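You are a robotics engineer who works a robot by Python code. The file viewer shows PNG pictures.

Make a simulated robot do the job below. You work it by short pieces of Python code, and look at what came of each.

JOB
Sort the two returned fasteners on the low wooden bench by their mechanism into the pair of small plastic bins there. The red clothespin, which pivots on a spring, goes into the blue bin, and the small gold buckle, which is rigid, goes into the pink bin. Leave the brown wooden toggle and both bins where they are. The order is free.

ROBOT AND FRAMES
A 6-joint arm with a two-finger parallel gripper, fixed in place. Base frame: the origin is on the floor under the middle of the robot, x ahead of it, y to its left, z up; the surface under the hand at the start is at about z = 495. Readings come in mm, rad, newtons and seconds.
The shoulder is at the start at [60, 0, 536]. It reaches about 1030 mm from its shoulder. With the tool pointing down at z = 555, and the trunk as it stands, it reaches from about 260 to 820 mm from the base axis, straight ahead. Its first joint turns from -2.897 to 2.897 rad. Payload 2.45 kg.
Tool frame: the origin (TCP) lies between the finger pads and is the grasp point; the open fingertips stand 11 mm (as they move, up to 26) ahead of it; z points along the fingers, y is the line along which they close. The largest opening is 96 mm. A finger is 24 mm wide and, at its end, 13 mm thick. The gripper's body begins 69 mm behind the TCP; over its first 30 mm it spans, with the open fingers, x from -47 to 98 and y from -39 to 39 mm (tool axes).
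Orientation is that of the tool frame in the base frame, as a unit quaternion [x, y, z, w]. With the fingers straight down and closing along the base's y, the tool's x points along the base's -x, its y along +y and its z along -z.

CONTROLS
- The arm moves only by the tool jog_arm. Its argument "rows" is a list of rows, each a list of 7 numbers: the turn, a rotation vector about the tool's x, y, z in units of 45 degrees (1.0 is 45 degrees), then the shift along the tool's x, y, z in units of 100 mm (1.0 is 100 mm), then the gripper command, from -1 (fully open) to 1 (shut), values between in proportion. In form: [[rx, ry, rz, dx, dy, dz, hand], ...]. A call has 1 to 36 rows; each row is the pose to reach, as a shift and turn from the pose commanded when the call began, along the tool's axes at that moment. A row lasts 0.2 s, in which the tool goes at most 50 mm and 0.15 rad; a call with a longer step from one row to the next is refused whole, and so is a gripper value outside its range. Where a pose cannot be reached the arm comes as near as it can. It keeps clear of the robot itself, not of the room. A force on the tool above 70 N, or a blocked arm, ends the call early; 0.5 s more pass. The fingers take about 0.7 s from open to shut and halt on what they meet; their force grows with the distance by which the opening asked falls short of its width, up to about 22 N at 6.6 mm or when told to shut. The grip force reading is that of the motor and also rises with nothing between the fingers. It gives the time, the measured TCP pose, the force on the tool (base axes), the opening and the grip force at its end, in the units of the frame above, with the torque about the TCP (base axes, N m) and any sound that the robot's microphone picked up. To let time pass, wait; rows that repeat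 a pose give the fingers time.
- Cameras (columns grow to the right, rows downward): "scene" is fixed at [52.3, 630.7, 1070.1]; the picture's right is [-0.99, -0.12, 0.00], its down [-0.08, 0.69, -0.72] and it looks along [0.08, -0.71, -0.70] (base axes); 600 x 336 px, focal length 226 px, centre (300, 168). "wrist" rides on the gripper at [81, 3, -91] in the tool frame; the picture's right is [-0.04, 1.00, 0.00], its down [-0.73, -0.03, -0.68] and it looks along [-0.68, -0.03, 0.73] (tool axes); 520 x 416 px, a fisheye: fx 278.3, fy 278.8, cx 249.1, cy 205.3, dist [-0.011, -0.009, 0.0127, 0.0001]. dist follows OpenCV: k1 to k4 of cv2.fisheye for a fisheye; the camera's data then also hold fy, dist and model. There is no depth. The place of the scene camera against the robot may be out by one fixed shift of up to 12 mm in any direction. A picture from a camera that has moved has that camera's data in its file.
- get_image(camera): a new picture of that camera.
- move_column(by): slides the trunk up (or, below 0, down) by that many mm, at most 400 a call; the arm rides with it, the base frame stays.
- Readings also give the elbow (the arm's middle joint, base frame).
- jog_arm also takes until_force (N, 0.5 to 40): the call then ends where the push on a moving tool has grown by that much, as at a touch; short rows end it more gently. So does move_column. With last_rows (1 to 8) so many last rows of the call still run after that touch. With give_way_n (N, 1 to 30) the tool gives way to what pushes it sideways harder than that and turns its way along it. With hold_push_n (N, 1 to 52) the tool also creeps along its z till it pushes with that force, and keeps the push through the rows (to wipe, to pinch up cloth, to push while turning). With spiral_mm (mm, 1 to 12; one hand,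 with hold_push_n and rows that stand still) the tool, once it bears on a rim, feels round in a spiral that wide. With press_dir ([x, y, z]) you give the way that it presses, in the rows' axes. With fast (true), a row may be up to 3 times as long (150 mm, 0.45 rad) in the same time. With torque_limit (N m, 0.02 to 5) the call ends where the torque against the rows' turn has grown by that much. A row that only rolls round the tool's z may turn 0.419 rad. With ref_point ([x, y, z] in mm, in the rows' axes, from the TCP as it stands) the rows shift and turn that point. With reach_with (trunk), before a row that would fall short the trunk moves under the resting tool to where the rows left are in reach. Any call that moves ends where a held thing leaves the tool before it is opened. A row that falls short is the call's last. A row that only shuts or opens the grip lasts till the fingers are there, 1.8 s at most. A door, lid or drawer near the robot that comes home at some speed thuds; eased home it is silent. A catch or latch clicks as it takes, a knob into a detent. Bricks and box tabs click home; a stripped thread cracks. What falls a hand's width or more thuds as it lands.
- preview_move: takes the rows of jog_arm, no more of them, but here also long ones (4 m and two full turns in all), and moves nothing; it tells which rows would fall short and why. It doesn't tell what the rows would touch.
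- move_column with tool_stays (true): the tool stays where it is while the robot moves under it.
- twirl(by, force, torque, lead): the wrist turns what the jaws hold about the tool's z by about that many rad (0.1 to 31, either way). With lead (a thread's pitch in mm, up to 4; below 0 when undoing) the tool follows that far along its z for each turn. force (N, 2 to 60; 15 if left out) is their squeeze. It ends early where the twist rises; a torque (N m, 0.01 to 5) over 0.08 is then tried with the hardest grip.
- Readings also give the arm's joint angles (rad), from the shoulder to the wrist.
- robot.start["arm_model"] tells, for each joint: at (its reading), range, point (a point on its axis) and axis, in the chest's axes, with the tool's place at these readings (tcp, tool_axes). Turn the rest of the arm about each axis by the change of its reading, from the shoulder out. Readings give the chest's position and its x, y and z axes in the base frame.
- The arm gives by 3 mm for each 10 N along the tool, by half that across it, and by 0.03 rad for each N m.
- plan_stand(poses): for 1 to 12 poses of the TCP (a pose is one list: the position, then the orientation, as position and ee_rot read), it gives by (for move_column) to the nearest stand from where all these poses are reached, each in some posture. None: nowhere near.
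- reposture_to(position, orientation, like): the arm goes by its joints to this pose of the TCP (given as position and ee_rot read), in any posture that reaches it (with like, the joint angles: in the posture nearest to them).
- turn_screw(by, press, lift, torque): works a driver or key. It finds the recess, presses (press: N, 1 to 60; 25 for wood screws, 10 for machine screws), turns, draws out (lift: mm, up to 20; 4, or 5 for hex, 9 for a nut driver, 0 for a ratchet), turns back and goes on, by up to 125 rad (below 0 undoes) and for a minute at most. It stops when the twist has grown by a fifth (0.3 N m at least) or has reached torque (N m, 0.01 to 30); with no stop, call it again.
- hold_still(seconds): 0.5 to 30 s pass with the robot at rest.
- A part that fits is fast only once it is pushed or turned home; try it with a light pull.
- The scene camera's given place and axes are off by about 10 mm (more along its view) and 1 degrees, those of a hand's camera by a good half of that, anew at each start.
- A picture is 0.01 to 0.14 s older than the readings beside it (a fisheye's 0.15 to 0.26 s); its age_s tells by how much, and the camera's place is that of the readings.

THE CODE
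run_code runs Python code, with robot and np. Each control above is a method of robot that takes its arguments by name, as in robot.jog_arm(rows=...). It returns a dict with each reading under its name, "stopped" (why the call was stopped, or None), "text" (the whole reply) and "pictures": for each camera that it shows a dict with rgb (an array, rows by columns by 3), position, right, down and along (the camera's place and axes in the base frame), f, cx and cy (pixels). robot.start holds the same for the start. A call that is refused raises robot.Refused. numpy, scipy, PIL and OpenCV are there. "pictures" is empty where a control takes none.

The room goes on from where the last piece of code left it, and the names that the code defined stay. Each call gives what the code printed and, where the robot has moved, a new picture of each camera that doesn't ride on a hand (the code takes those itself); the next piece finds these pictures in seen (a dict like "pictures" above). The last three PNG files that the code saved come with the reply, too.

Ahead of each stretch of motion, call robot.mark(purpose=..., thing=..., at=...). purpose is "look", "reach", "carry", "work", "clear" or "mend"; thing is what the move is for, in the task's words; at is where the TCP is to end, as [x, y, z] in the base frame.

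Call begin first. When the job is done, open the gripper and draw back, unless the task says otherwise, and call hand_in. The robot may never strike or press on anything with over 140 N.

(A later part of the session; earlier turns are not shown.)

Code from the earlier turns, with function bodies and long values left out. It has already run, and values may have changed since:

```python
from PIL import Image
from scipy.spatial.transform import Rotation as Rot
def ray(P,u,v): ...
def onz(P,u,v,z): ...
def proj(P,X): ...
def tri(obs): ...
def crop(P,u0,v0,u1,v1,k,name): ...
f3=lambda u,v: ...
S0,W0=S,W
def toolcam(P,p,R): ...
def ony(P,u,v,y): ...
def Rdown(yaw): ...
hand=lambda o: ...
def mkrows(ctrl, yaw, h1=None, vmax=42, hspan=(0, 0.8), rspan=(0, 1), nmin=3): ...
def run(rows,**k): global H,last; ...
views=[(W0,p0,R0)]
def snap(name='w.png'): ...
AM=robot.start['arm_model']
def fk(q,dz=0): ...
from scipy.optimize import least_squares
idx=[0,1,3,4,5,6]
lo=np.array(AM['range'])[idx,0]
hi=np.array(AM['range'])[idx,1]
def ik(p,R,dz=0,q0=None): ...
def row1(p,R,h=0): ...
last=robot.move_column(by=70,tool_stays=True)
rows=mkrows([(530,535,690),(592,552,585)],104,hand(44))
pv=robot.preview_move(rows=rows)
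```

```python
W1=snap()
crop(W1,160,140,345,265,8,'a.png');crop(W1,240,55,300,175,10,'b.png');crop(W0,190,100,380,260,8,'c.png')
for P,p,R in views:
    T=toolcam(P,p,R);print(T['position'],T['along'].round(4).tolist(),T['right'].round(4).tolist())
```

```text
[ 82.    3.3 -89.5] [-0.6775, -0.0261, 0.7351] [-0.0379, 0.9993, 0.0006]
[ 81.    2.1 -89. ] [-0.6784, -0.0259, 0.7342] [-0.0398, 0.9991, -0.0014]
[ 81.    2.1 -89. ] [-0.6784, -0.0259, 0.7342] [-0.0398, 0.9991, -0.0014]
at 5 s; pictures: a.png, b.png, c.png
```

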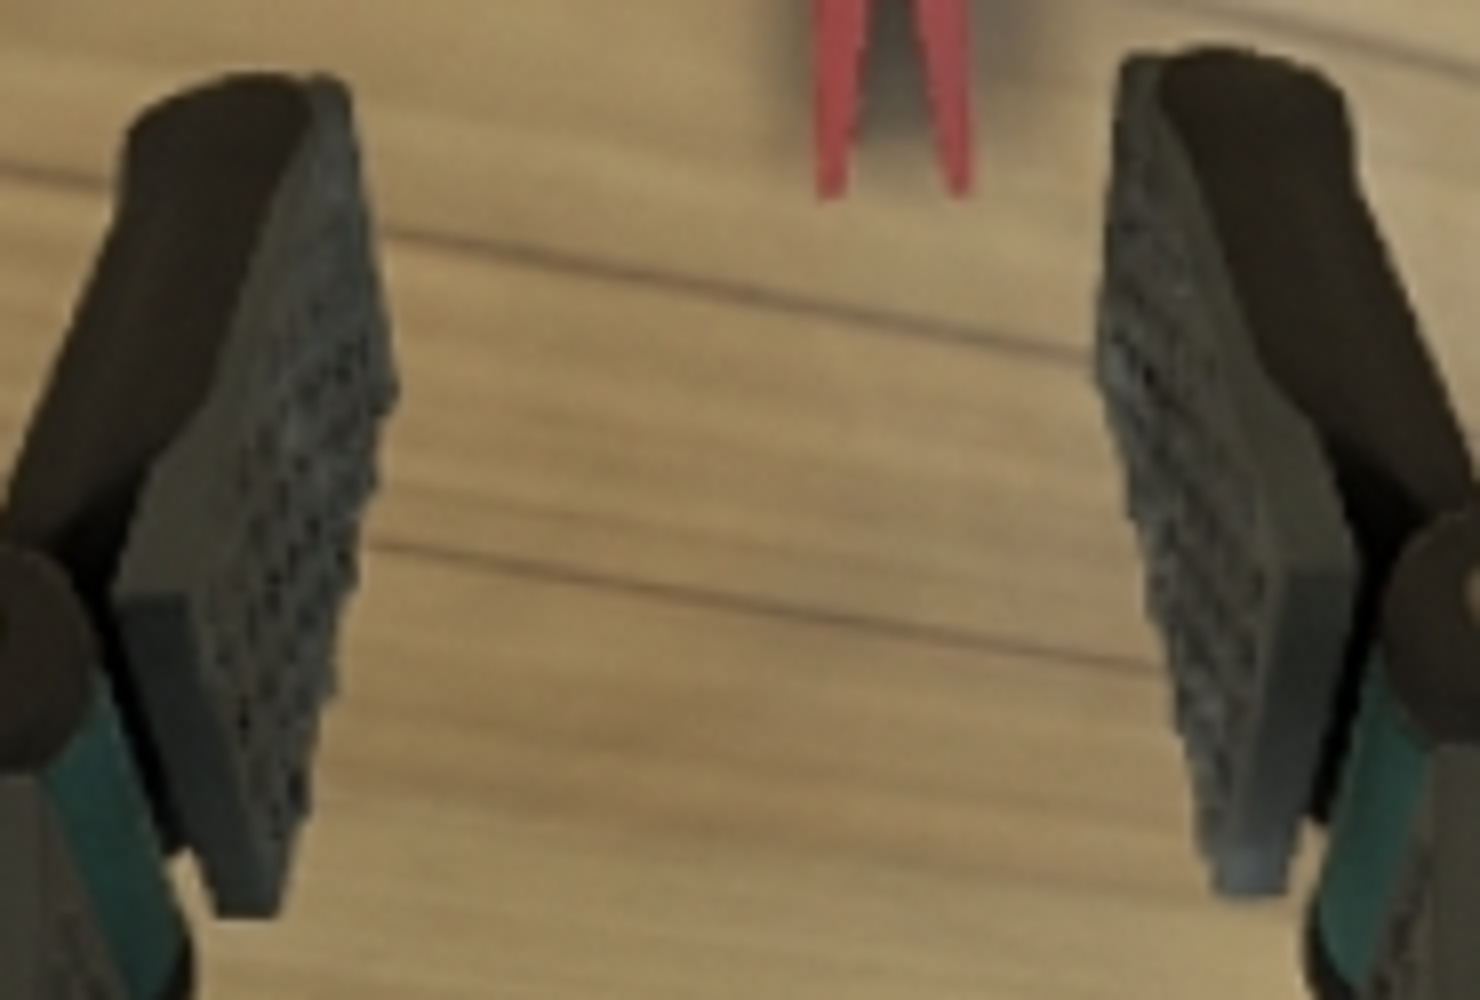

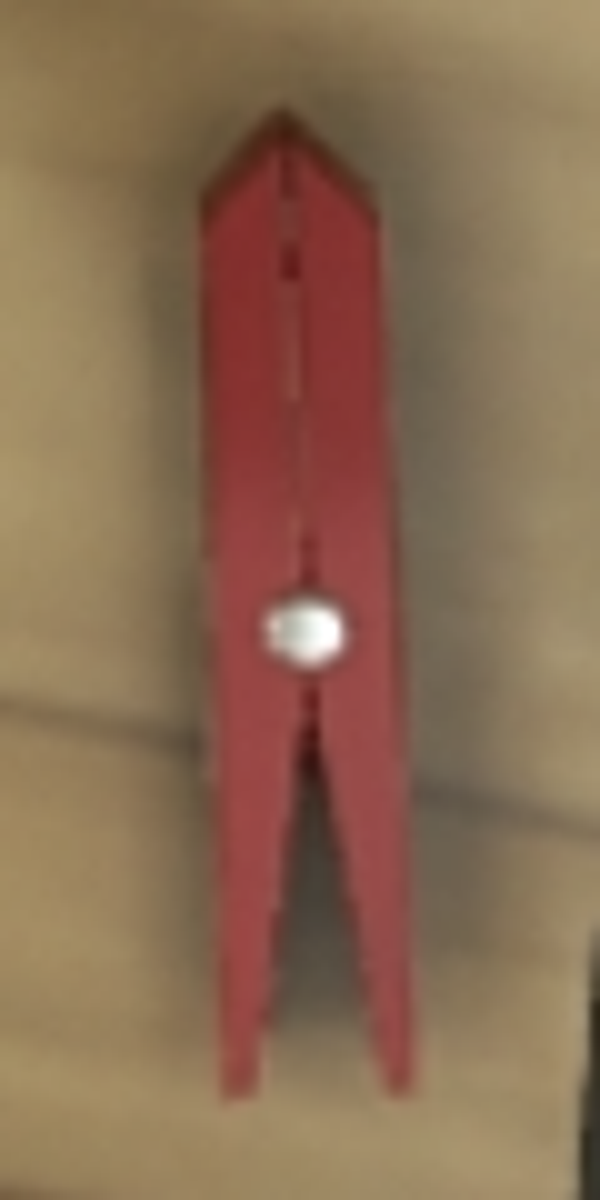

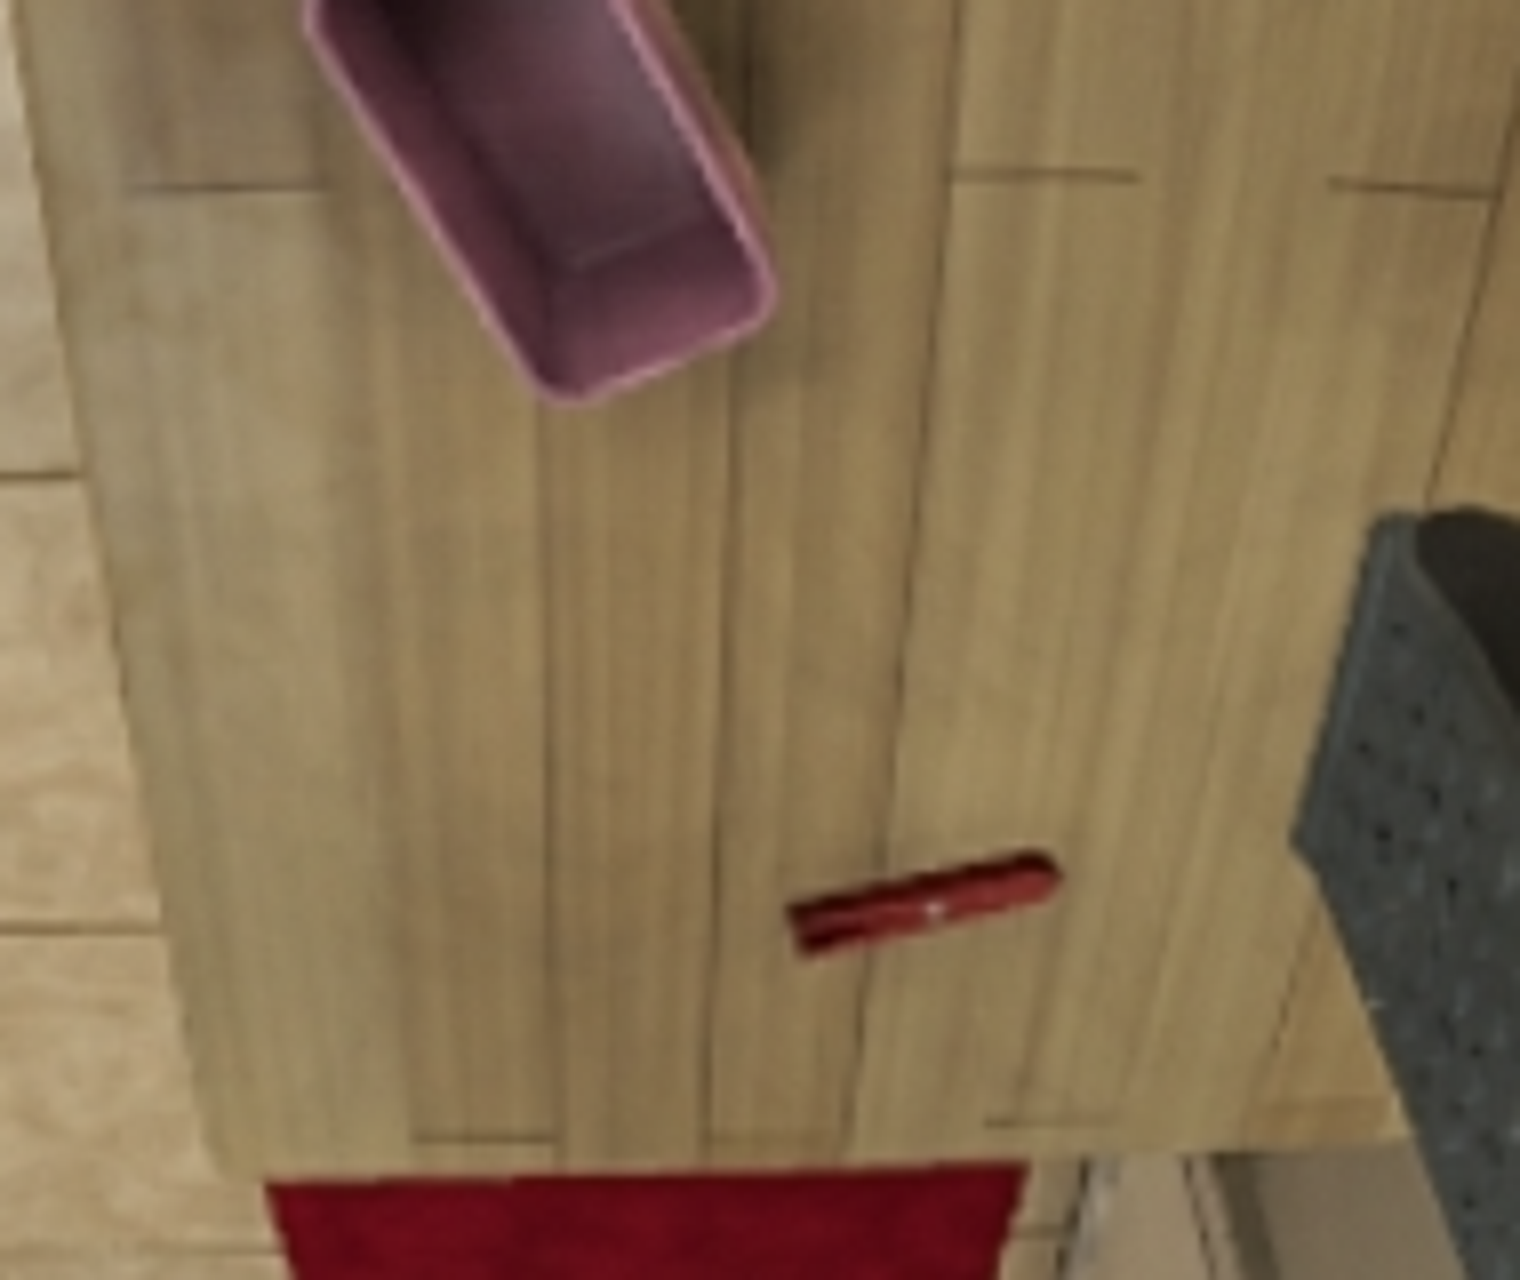

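```python
cc=lambda u0,v0,k:(lambda u,v:(u0+(u+.5)/k-.5,v0+(v+.5)/k-.5))
c0=cc(190,100,8);cb=cc(240,55,10);ca=cc(160,140,8);cl=cc(50,155,8);cr=cc(340,150,8)
V0=views[0];V1=views[2]
def corr(V,x):
    P,p,R=V;Q=dict(P);M=R.as_matrix();D=M@Rot.from_rotvec(x[3:6]).as_matrix()@M.T
    Q['position']=P['position']+M@x[:3]
    for k in('right','down','along'):Q[k]=D@P[k]
    return Q
WT=toolcam(*V0);WT['position']=np.array([81.3,2.8,-90.3]);VT=(WT,np.zeros(3),Rot.identity())
pads0=[(-1,1,0,cl(743,125)),(-1,-1,0,cl(850,432)),(-1,-1,1,cl(635,1012)),(-1,1,1,cl(455,722)),(1,1,0,cr(176,115)),(1,-1,0,cr(90,438)),(1,-1,1,cr(315,1012)),(1,1,1,cr(478,712))]
pads1=[(-1,1,0,ca(347,80)),(-1,-1,0,ca(400,395)),(-1,-1,1,ca(277,917)),(-1,1,1,ca(185,595)),(1,1,0,ca(1122,58)),(1,-1,0,ca(1093,375)),(1,-1,1,ca(1218,895)),(1,1,1,ca(1283,573))]
bench=[[(V0,c0(*a)),(V1,f3(*b))] for a,b in [((950,177),(74,305)),((1140,178),(55,170)),((985,1123),(1211,348)),((1118,1121),(1277,203)),((705,1140),(1080,592)),((848,1136),(1139,479)),((130,190),(187,703)),((325,186),(160,627))]]
free=[[(V0,c0(935,910)),(V1,cb(306,632))]]
def fit():
    nb=len(bench)
    def res(x):
        r=list(x[:3]/5)+list(x[3:6]/0.01);zb,zt0,zt1,hw,hw2,ln,dy=x[6:13]
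        r+=[(zb-495)/3,(zt0-11)/0.7,(hw-12)/0.7,(hw2-12)/1,dy/0.7]
        T=corr(VT,x)
        for pads,zt,o in((pads0,zt0,48.1),(pads1,zt1,22.2)):
            for sy,sx,b,uv in pads:r+=list((proj(T,[sx*(hw2 if b else hw),sy*(o+dy),zt-b*ln])-uv)/0.8)
        for i,ob in enumerate(bench):
            for V,uv in ob:r+=list((proj(corr(V,x),[*x[13+2*i:15+2*i],zb])-uv)/0.8)
        for i,ob in enumerate(free):
            for V,uv in ob:r+=list((proj(corr(V,x),x[13+2*nb+3*i:16+2*nb+3*i])-uv)/0.6)
        return np.array(r)
    x0=np.r_[np.zeros(6),495,11,24,12,12,44,0,np.ravel([onz(o[0][0][0],*o[0][1],495)[:2] for o in bench]),np.ravel([onz(o[0][0][0],*o[0][1],503) for o in free])]
    r=least_squares(res,x0,x_scale='jac');sd=np.sqrt(np.diag(np.linalg.inv(r.jac.T@r.jac)))
    print('t',r.x[:3],'rot deg',np.degrees(r.x[3:6]).round(2).tolist(),'geo',r.x[6:13],'sd',sd[:3],sd[6:13]);print('res',r.fun);print('free',r.x[13+2*nb:]);return r.x
X=fit()
C1=corr(V1,X);zt=X[-1]
for p in[(285,145),(203,225),(378,228),(222,1098),(415,1096),(212,632),(402,632)]:print(onz(C1,*cb(*p),zt-.5))
```

```text
t [-3.6 -0.5  3.6] rot deg [0.29, 0.24, 0.03] geo [492.2  10.8  25.2  11.9  11.5  43.4   1.2] sd [0.5 0.2 0.9] [1.  0.7 0.7 0.2 0.2 0.4 0.2]
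res [-0.7 -0.1  0.7  0.5  0.4  0.  -0.9 -0.3 -0.2 -0.5  1.8 -1.4 -0.7 -2.
 -0.3  1.3  0.3  1.1  0.1  1.2 -0.5  2.  -1.  -1.   0.9 -1.3  0.2 -2.1
 -0.6 -2.4 -0.8  2.   0.4  2.2  0.7  1.8 -0.7  2.1 -0.6 -1.5  0.8 -1.8
  0.1 -0.1 -0.4  0.3 -0.1 -0.5 -0.1  0.  -0.2  0.3  1.2 -0.3 -0.   0.9
  0.6 -0.2  0.2 -0.   0.3 -0.1 -0.  -0.2 -0.3  0.1 -0.  -0.3  0.4 -0.2
 -0.3  0.7 -0.2 -0.1  0.7 -0.3  0.3 -0.1 -0.1]
free [603.4 554.7 499.6]
[593.9 587.4 499.1]
[590.2 581.  499.1]
[600.9 583.4 499.1]
[606.9 516.  499.1]
[620.9 519.5 499.1]
[597.3 553.  499.1]
[609.8 556.  499.1]
at 5 s; pictures: none, as the robot has not moved
```

```python
robot.mark(purpose='reach',thing='red clothespin',at=[603,556.5,521.5])
rows=mkrows([(603,556.5,555),(603,556.5,521.5)],106,hand(32),vmax=22)
pv=robot.preview_move(rows=rows);print(len(rows),pv['text'])
if 'every row' in pv['text']:
    run(rows);W2=snap();V2=views[-1]
```

```text
5 every row is in reach
time: 6.7
position: [604.1, 556.2, 520.6]
ee_rot: [0.603, 0.798, 0.001, 0.0]
contact_force: [0.5, 0.7, 1.1]
ft_torque: [0.0, -0.01, -0.02]
opening: 31.2
gripper_force: 0.0
joint angles: [-0.796, 1.112, 0.0, 0.592, 0.002, 1.435, 2.089]
elbow: [335.9, 277.5, 755.2]
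joints allow a turn about the tool's z of: [0.873, -5.061]
trunk travel left (down, up): [-141.0, 9.0]
chest position: [-0.2, 0.7, 606.4]
chest axes: [[1.0, 0.0, -0.0001], [0.0, 1.0, -0.0004], [0.0001, 0.0004, 1.0]]
at 7 s; pictures: scene, w.png
```

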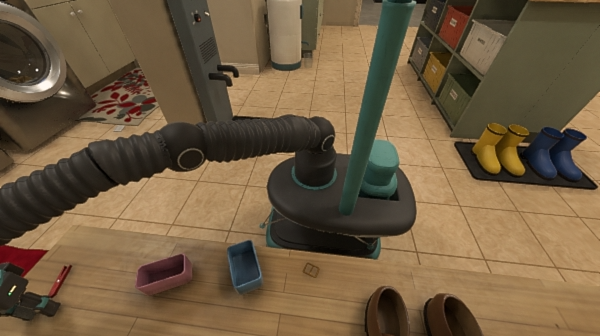

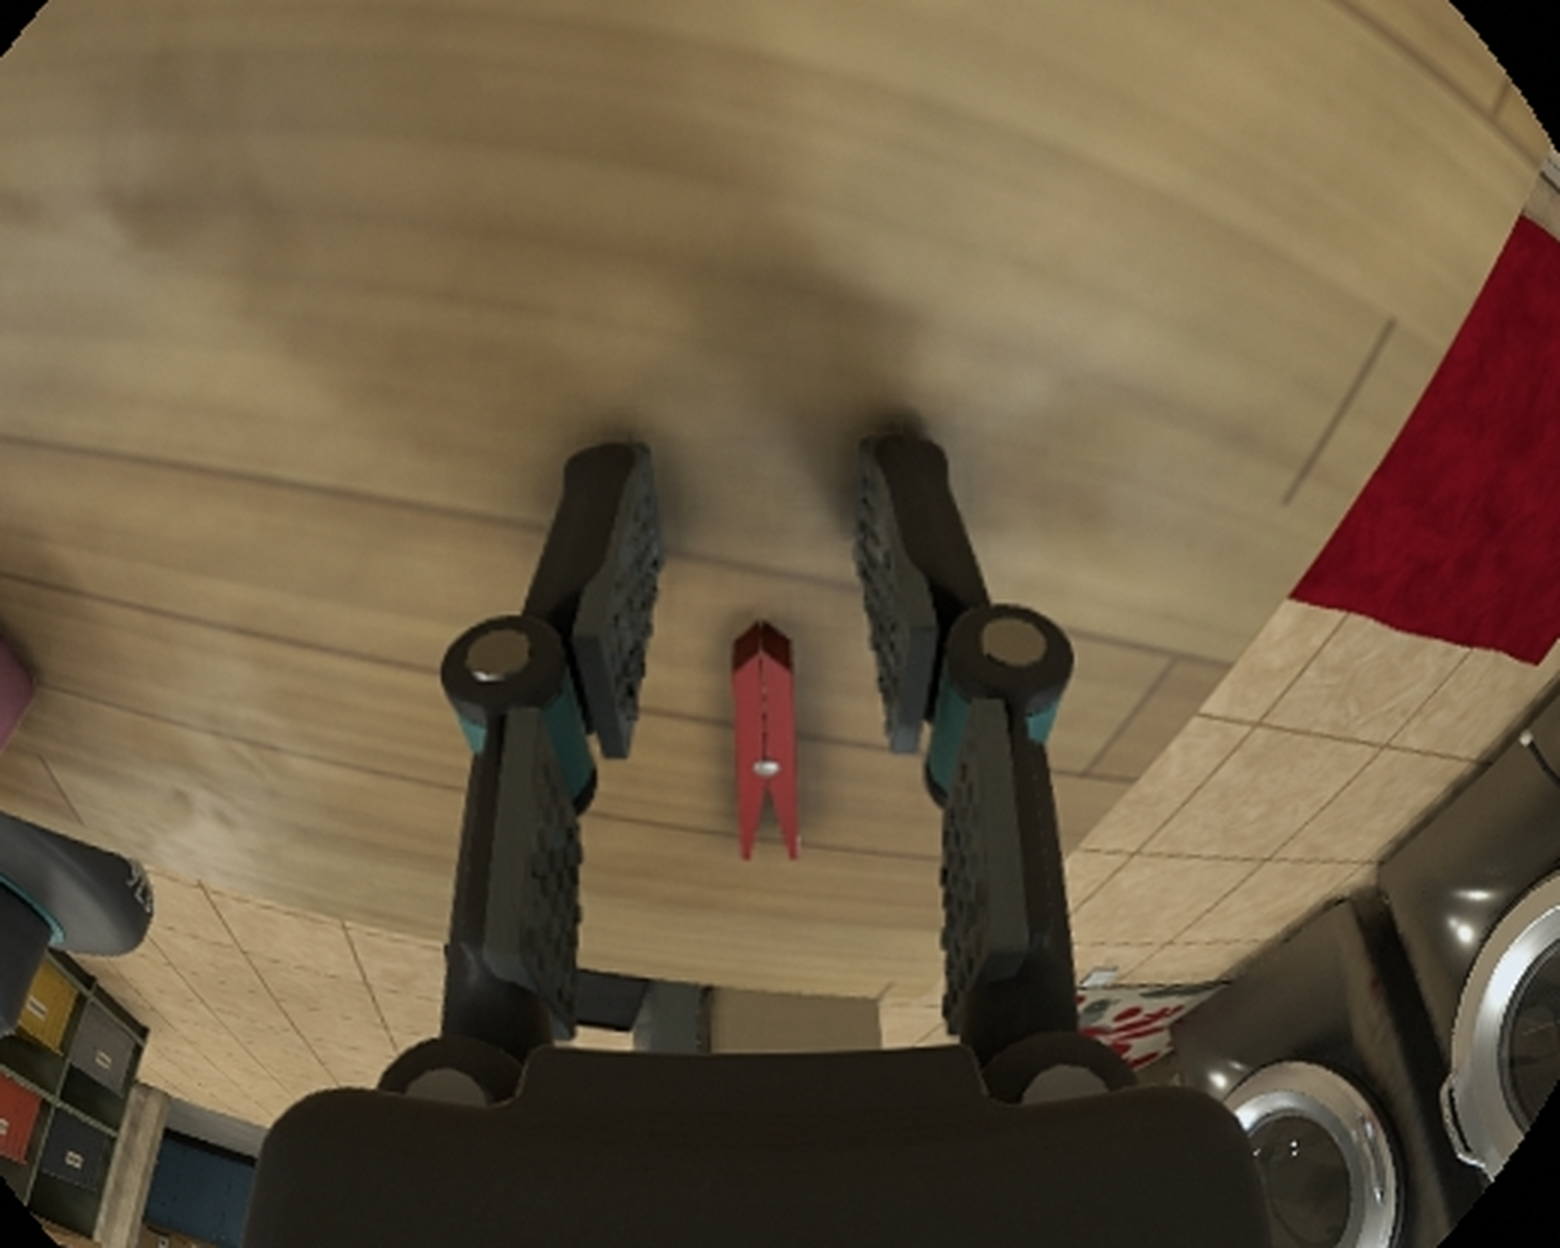

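```python
W2b=snap();V2=views[-1]
S2=robot.get_image(camera='scene')['pictures']['scene']
for i,uv in [(2,(1285,503)),(3,(1393,320)),(4,(1085,774)),(5,(1174,657)),(6,(79,820)),(7,(40,757))]:bench[i].append((V2,f3(*uv)))
X=fit();C2=corr(V2,X)
def redmask(P):
    a=P['rgb'].astype(int);return (a[...,0]>1.9*a[...,1])&(a[...,0]>50)
for P in(W2,W2b):
    m=redmask(P)[195:300,230:280];print(np.argwhere(m).mean(0)+[195,230],m.sum())
for p in[(766,768),(762,652),(742,859),(800,859)]:print(onz(C2,*f3(*p),X[-1]))
print(onz(C2,*f3(761,620),X[6]))
crop(W2b,225,195,285,300,10,'b.png');Image.fromarray(S2['rgb']).resize((1800,1008),Image.LANCZOS).save('s.png')
```

```text
t [-3.7 -0.6  4.2] rot deg [0.29, 0.1, -0.01] geo [493.2  10.8  25.1  11.9  11.5  43.1   1.1] sd [0.5 0.2 0.9] [0.9 0.7 0.7 0.2 0.2 0.4 0.2]
res [-0.7 -0.1  0.8  0.5  0.2 -0.  -0.6 -0.3 -0.2 -0.5  1.6 -1.6 -0.8 -2.1
 -0.4  1.3  0.2  1.  -0.   1.4 -0.5  2.1 -1.  -1.1  0.9 -1.3  0.2 -2.1
 -0.6 -2.3 -0.8  2.1  0.4  2.3  0.7  1.8 -0.7  2.  -0.6 -1.7  0.9 -1.9
  0.2  0.   0.1 -0.1  0.  -0.5  0.4 -0.3 -0.2  0.3  1.   0.6  0.4 -0.7
 -0.4  0.8  0.3  1.   0.6 -0.9 -0.4 -0.1 -0.1  0.   0.5 -0.  -0.5 -0.4
 -0.5  0.7  0.6 -0.4 -0.7  0.3  0.3 -0.9 -0.6  0.4  1.   0.7  0.  -0.3
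  1.1  0.2 -0.5 -0.1  0.1 -0.  -0.1]
free [603.2 554.9 500.8]
[246.3 254.4] 1022
[246.2 254.3] 1022
[621.8 494.9 500.8]
[612.4 528.2 500.8]
[625.5 457.1 500.8]
[639.4 460.4 500.8]
[612.  529.  493.2]
at 7 s; pictures: w.png, b.png, s.png
```

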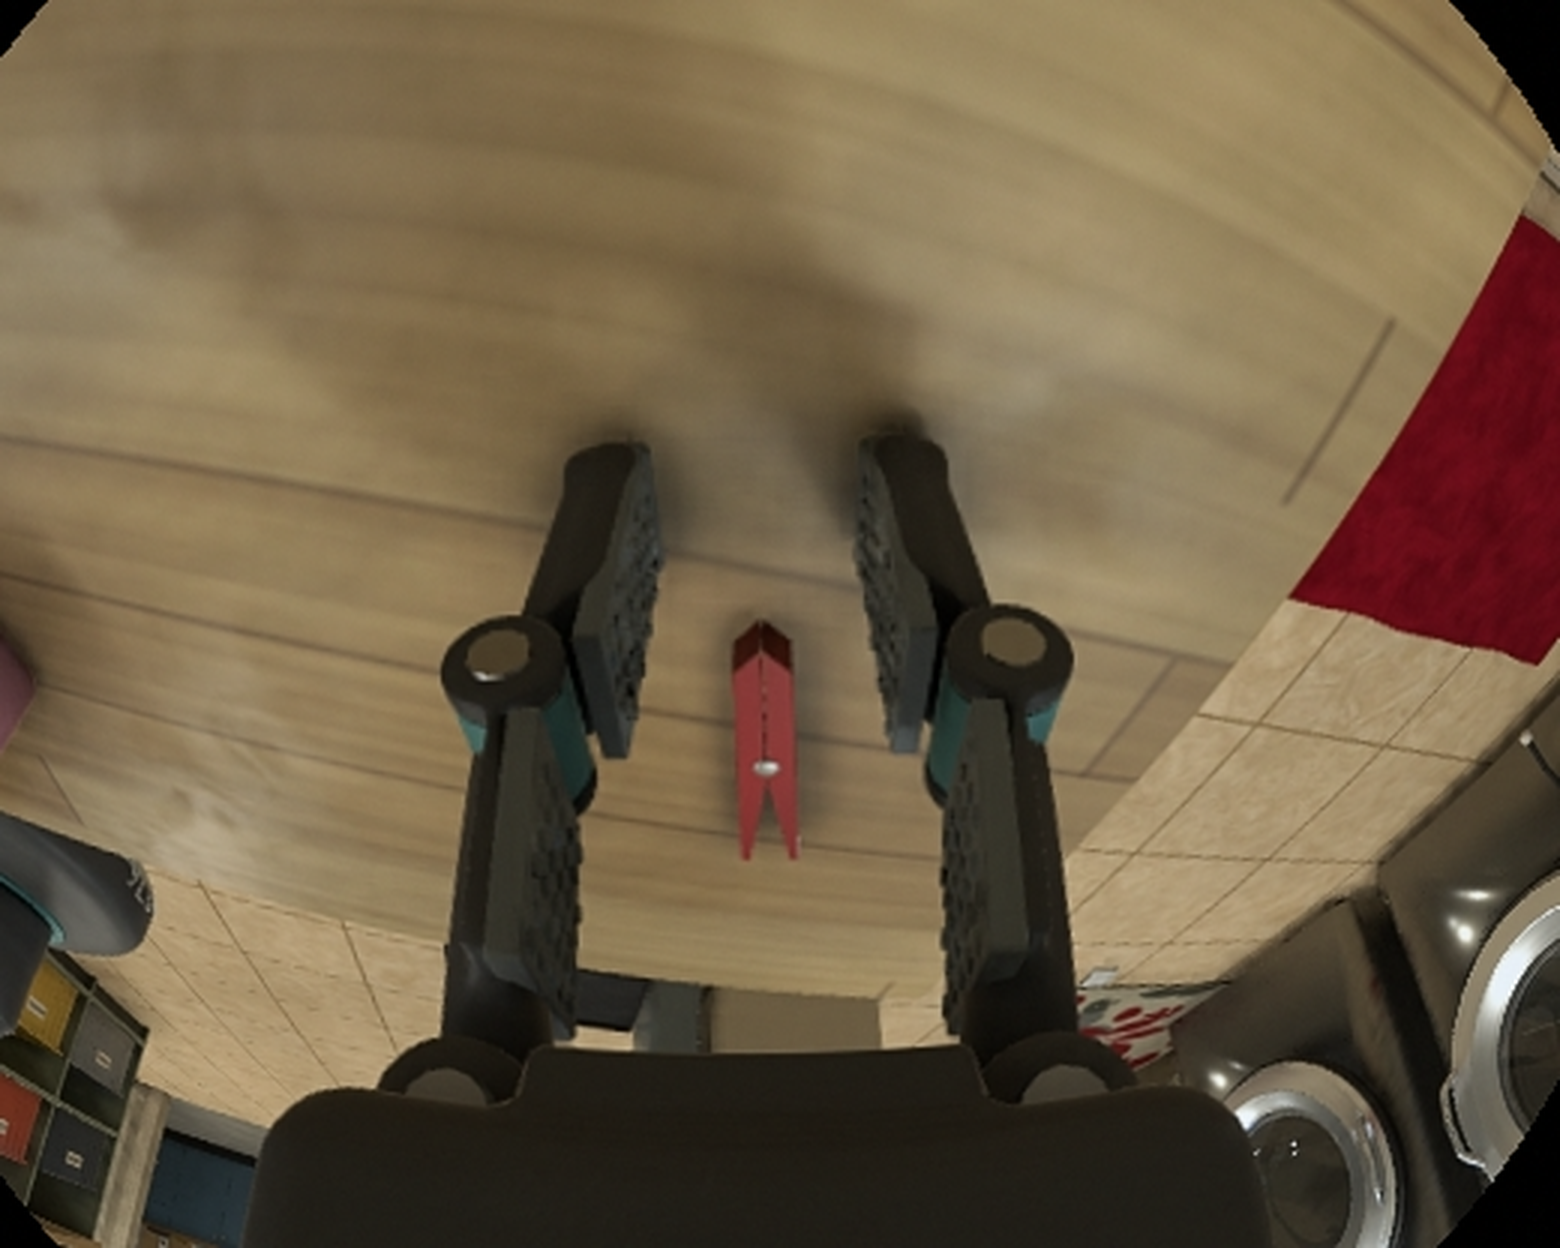

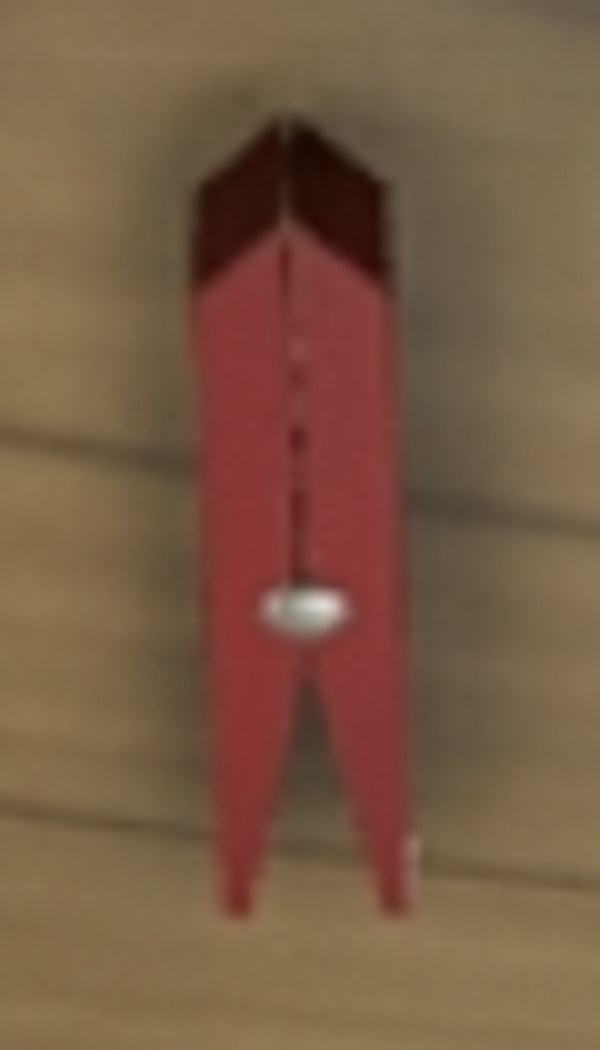

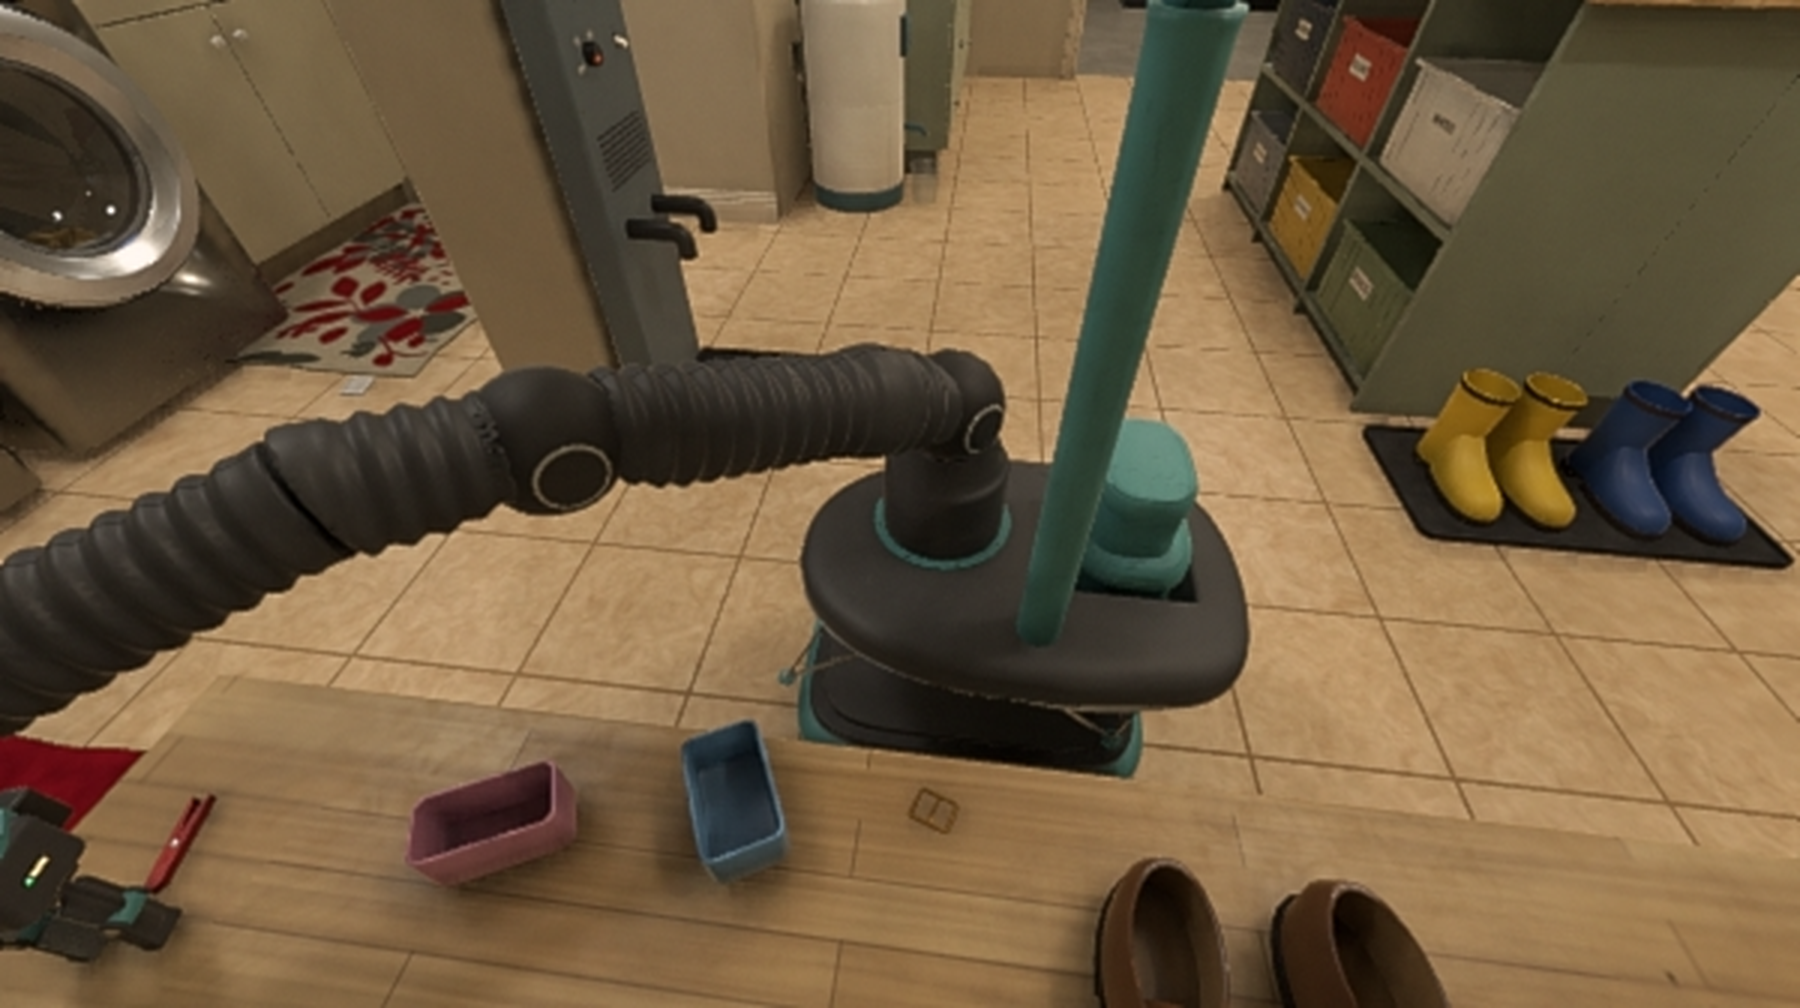

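```python
robot.mark(purpose='reach',thing='red clothespin',at=[621,496.5,521.3])
rows=mkrows([(608,541,528),(620.5,498,532),(621,496.5,521.3)],106,vmax=22)
pv=robot.preview_move(rows=rows);print(len(rows),pv['text'])
if 'every row' in pv['text']:
    run(rows);W3=snap();V3=views[-1]
```

```text
5 every row is in reach
time: 8.1
position: [619.9, 496.5, 520.8]
ee_rot: [0.603, 0.798, 0.002, -0.001]
contact_force: [-0.5, 0.6, 0.4]
ft_torque: [0.02, -0.04, 0.01]
opening: 31.2
gripper_force: 0.1
joint angles: [-0.724, 0.974, 0.0, 0.864, 0.002, 1.3, 2.018]
elbow: [335.1, 242.7, 811.2]
joints allow a turn about the tool's z of: [0.873, -4.887]
trunk travel left (down, up): [-141.0, 9.0]
chest position: [-0.2, 0.6, 606.4]
chest axes: [[1.0, 0.0, -0.0001], [0.0, 1.0, -0.0003], [0.0001, 0.0003, 1.0]]
at 8 s; pictures: scene, w.png
```

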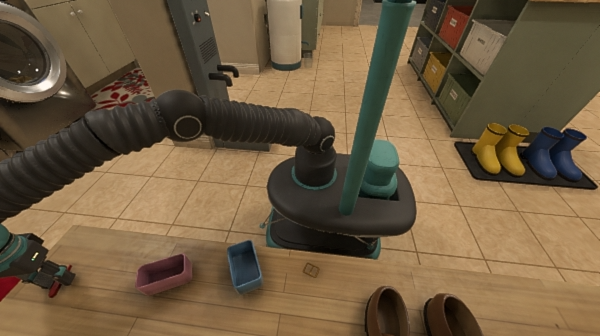

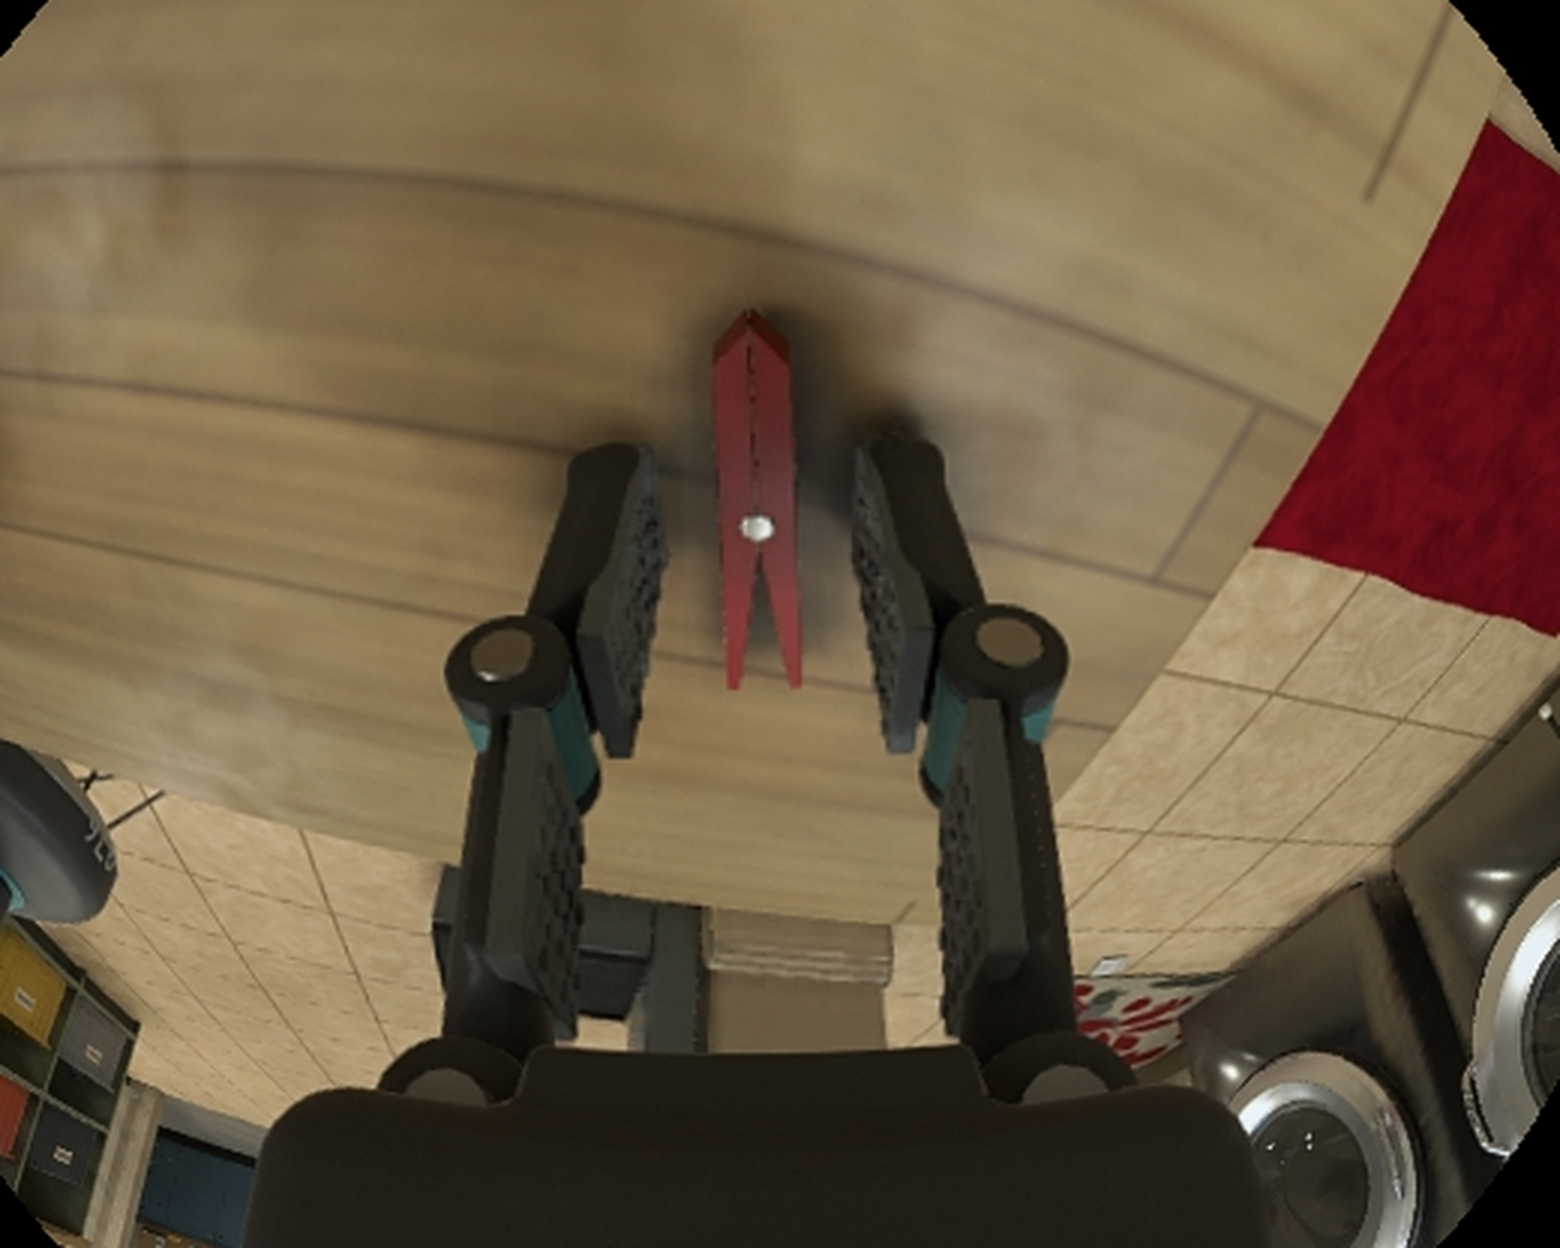

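```python
run([[0,0,0,0,0,0,1.0]]);W4=snap();V4=views[-1]
crop(S2,120,225,330,330,8,'a.png');crop(W0,160,0,320,160,8,'b.png')
```

```text
time: 9.1
position: [620.0, 496.8, 520.5]
ee_rot: [0.603, 0.798, 0.001, 0.0]
contact_force: [-0.7, 0.3, -0.2]
mean force: [-0.25, 0.11, -0.1]
ft_torque: [-0.01, 0.02, 0.01]
opening: 13.1
gripper_force: 21.9
joint angles: [-0.724, 0.974, 0.0, 0.862, 0.002, 1.302, 2.018]
elbow: [334.4, 241.5, 804.6]
joints allow a turn about the tool's z of: [0.873, -4.887]
trunk travel left (down, up): [-141.0, 9.0]
chest position: [-0.1, 0.6, 606.4]
chest axes: [[1.0, 0.0, -0.0001], [0.0, 1.0, -0.0004], [0.0001, 0.0004, 1.0]]
at 9 s; pictures: scene, w.png, a.png, b.png
```

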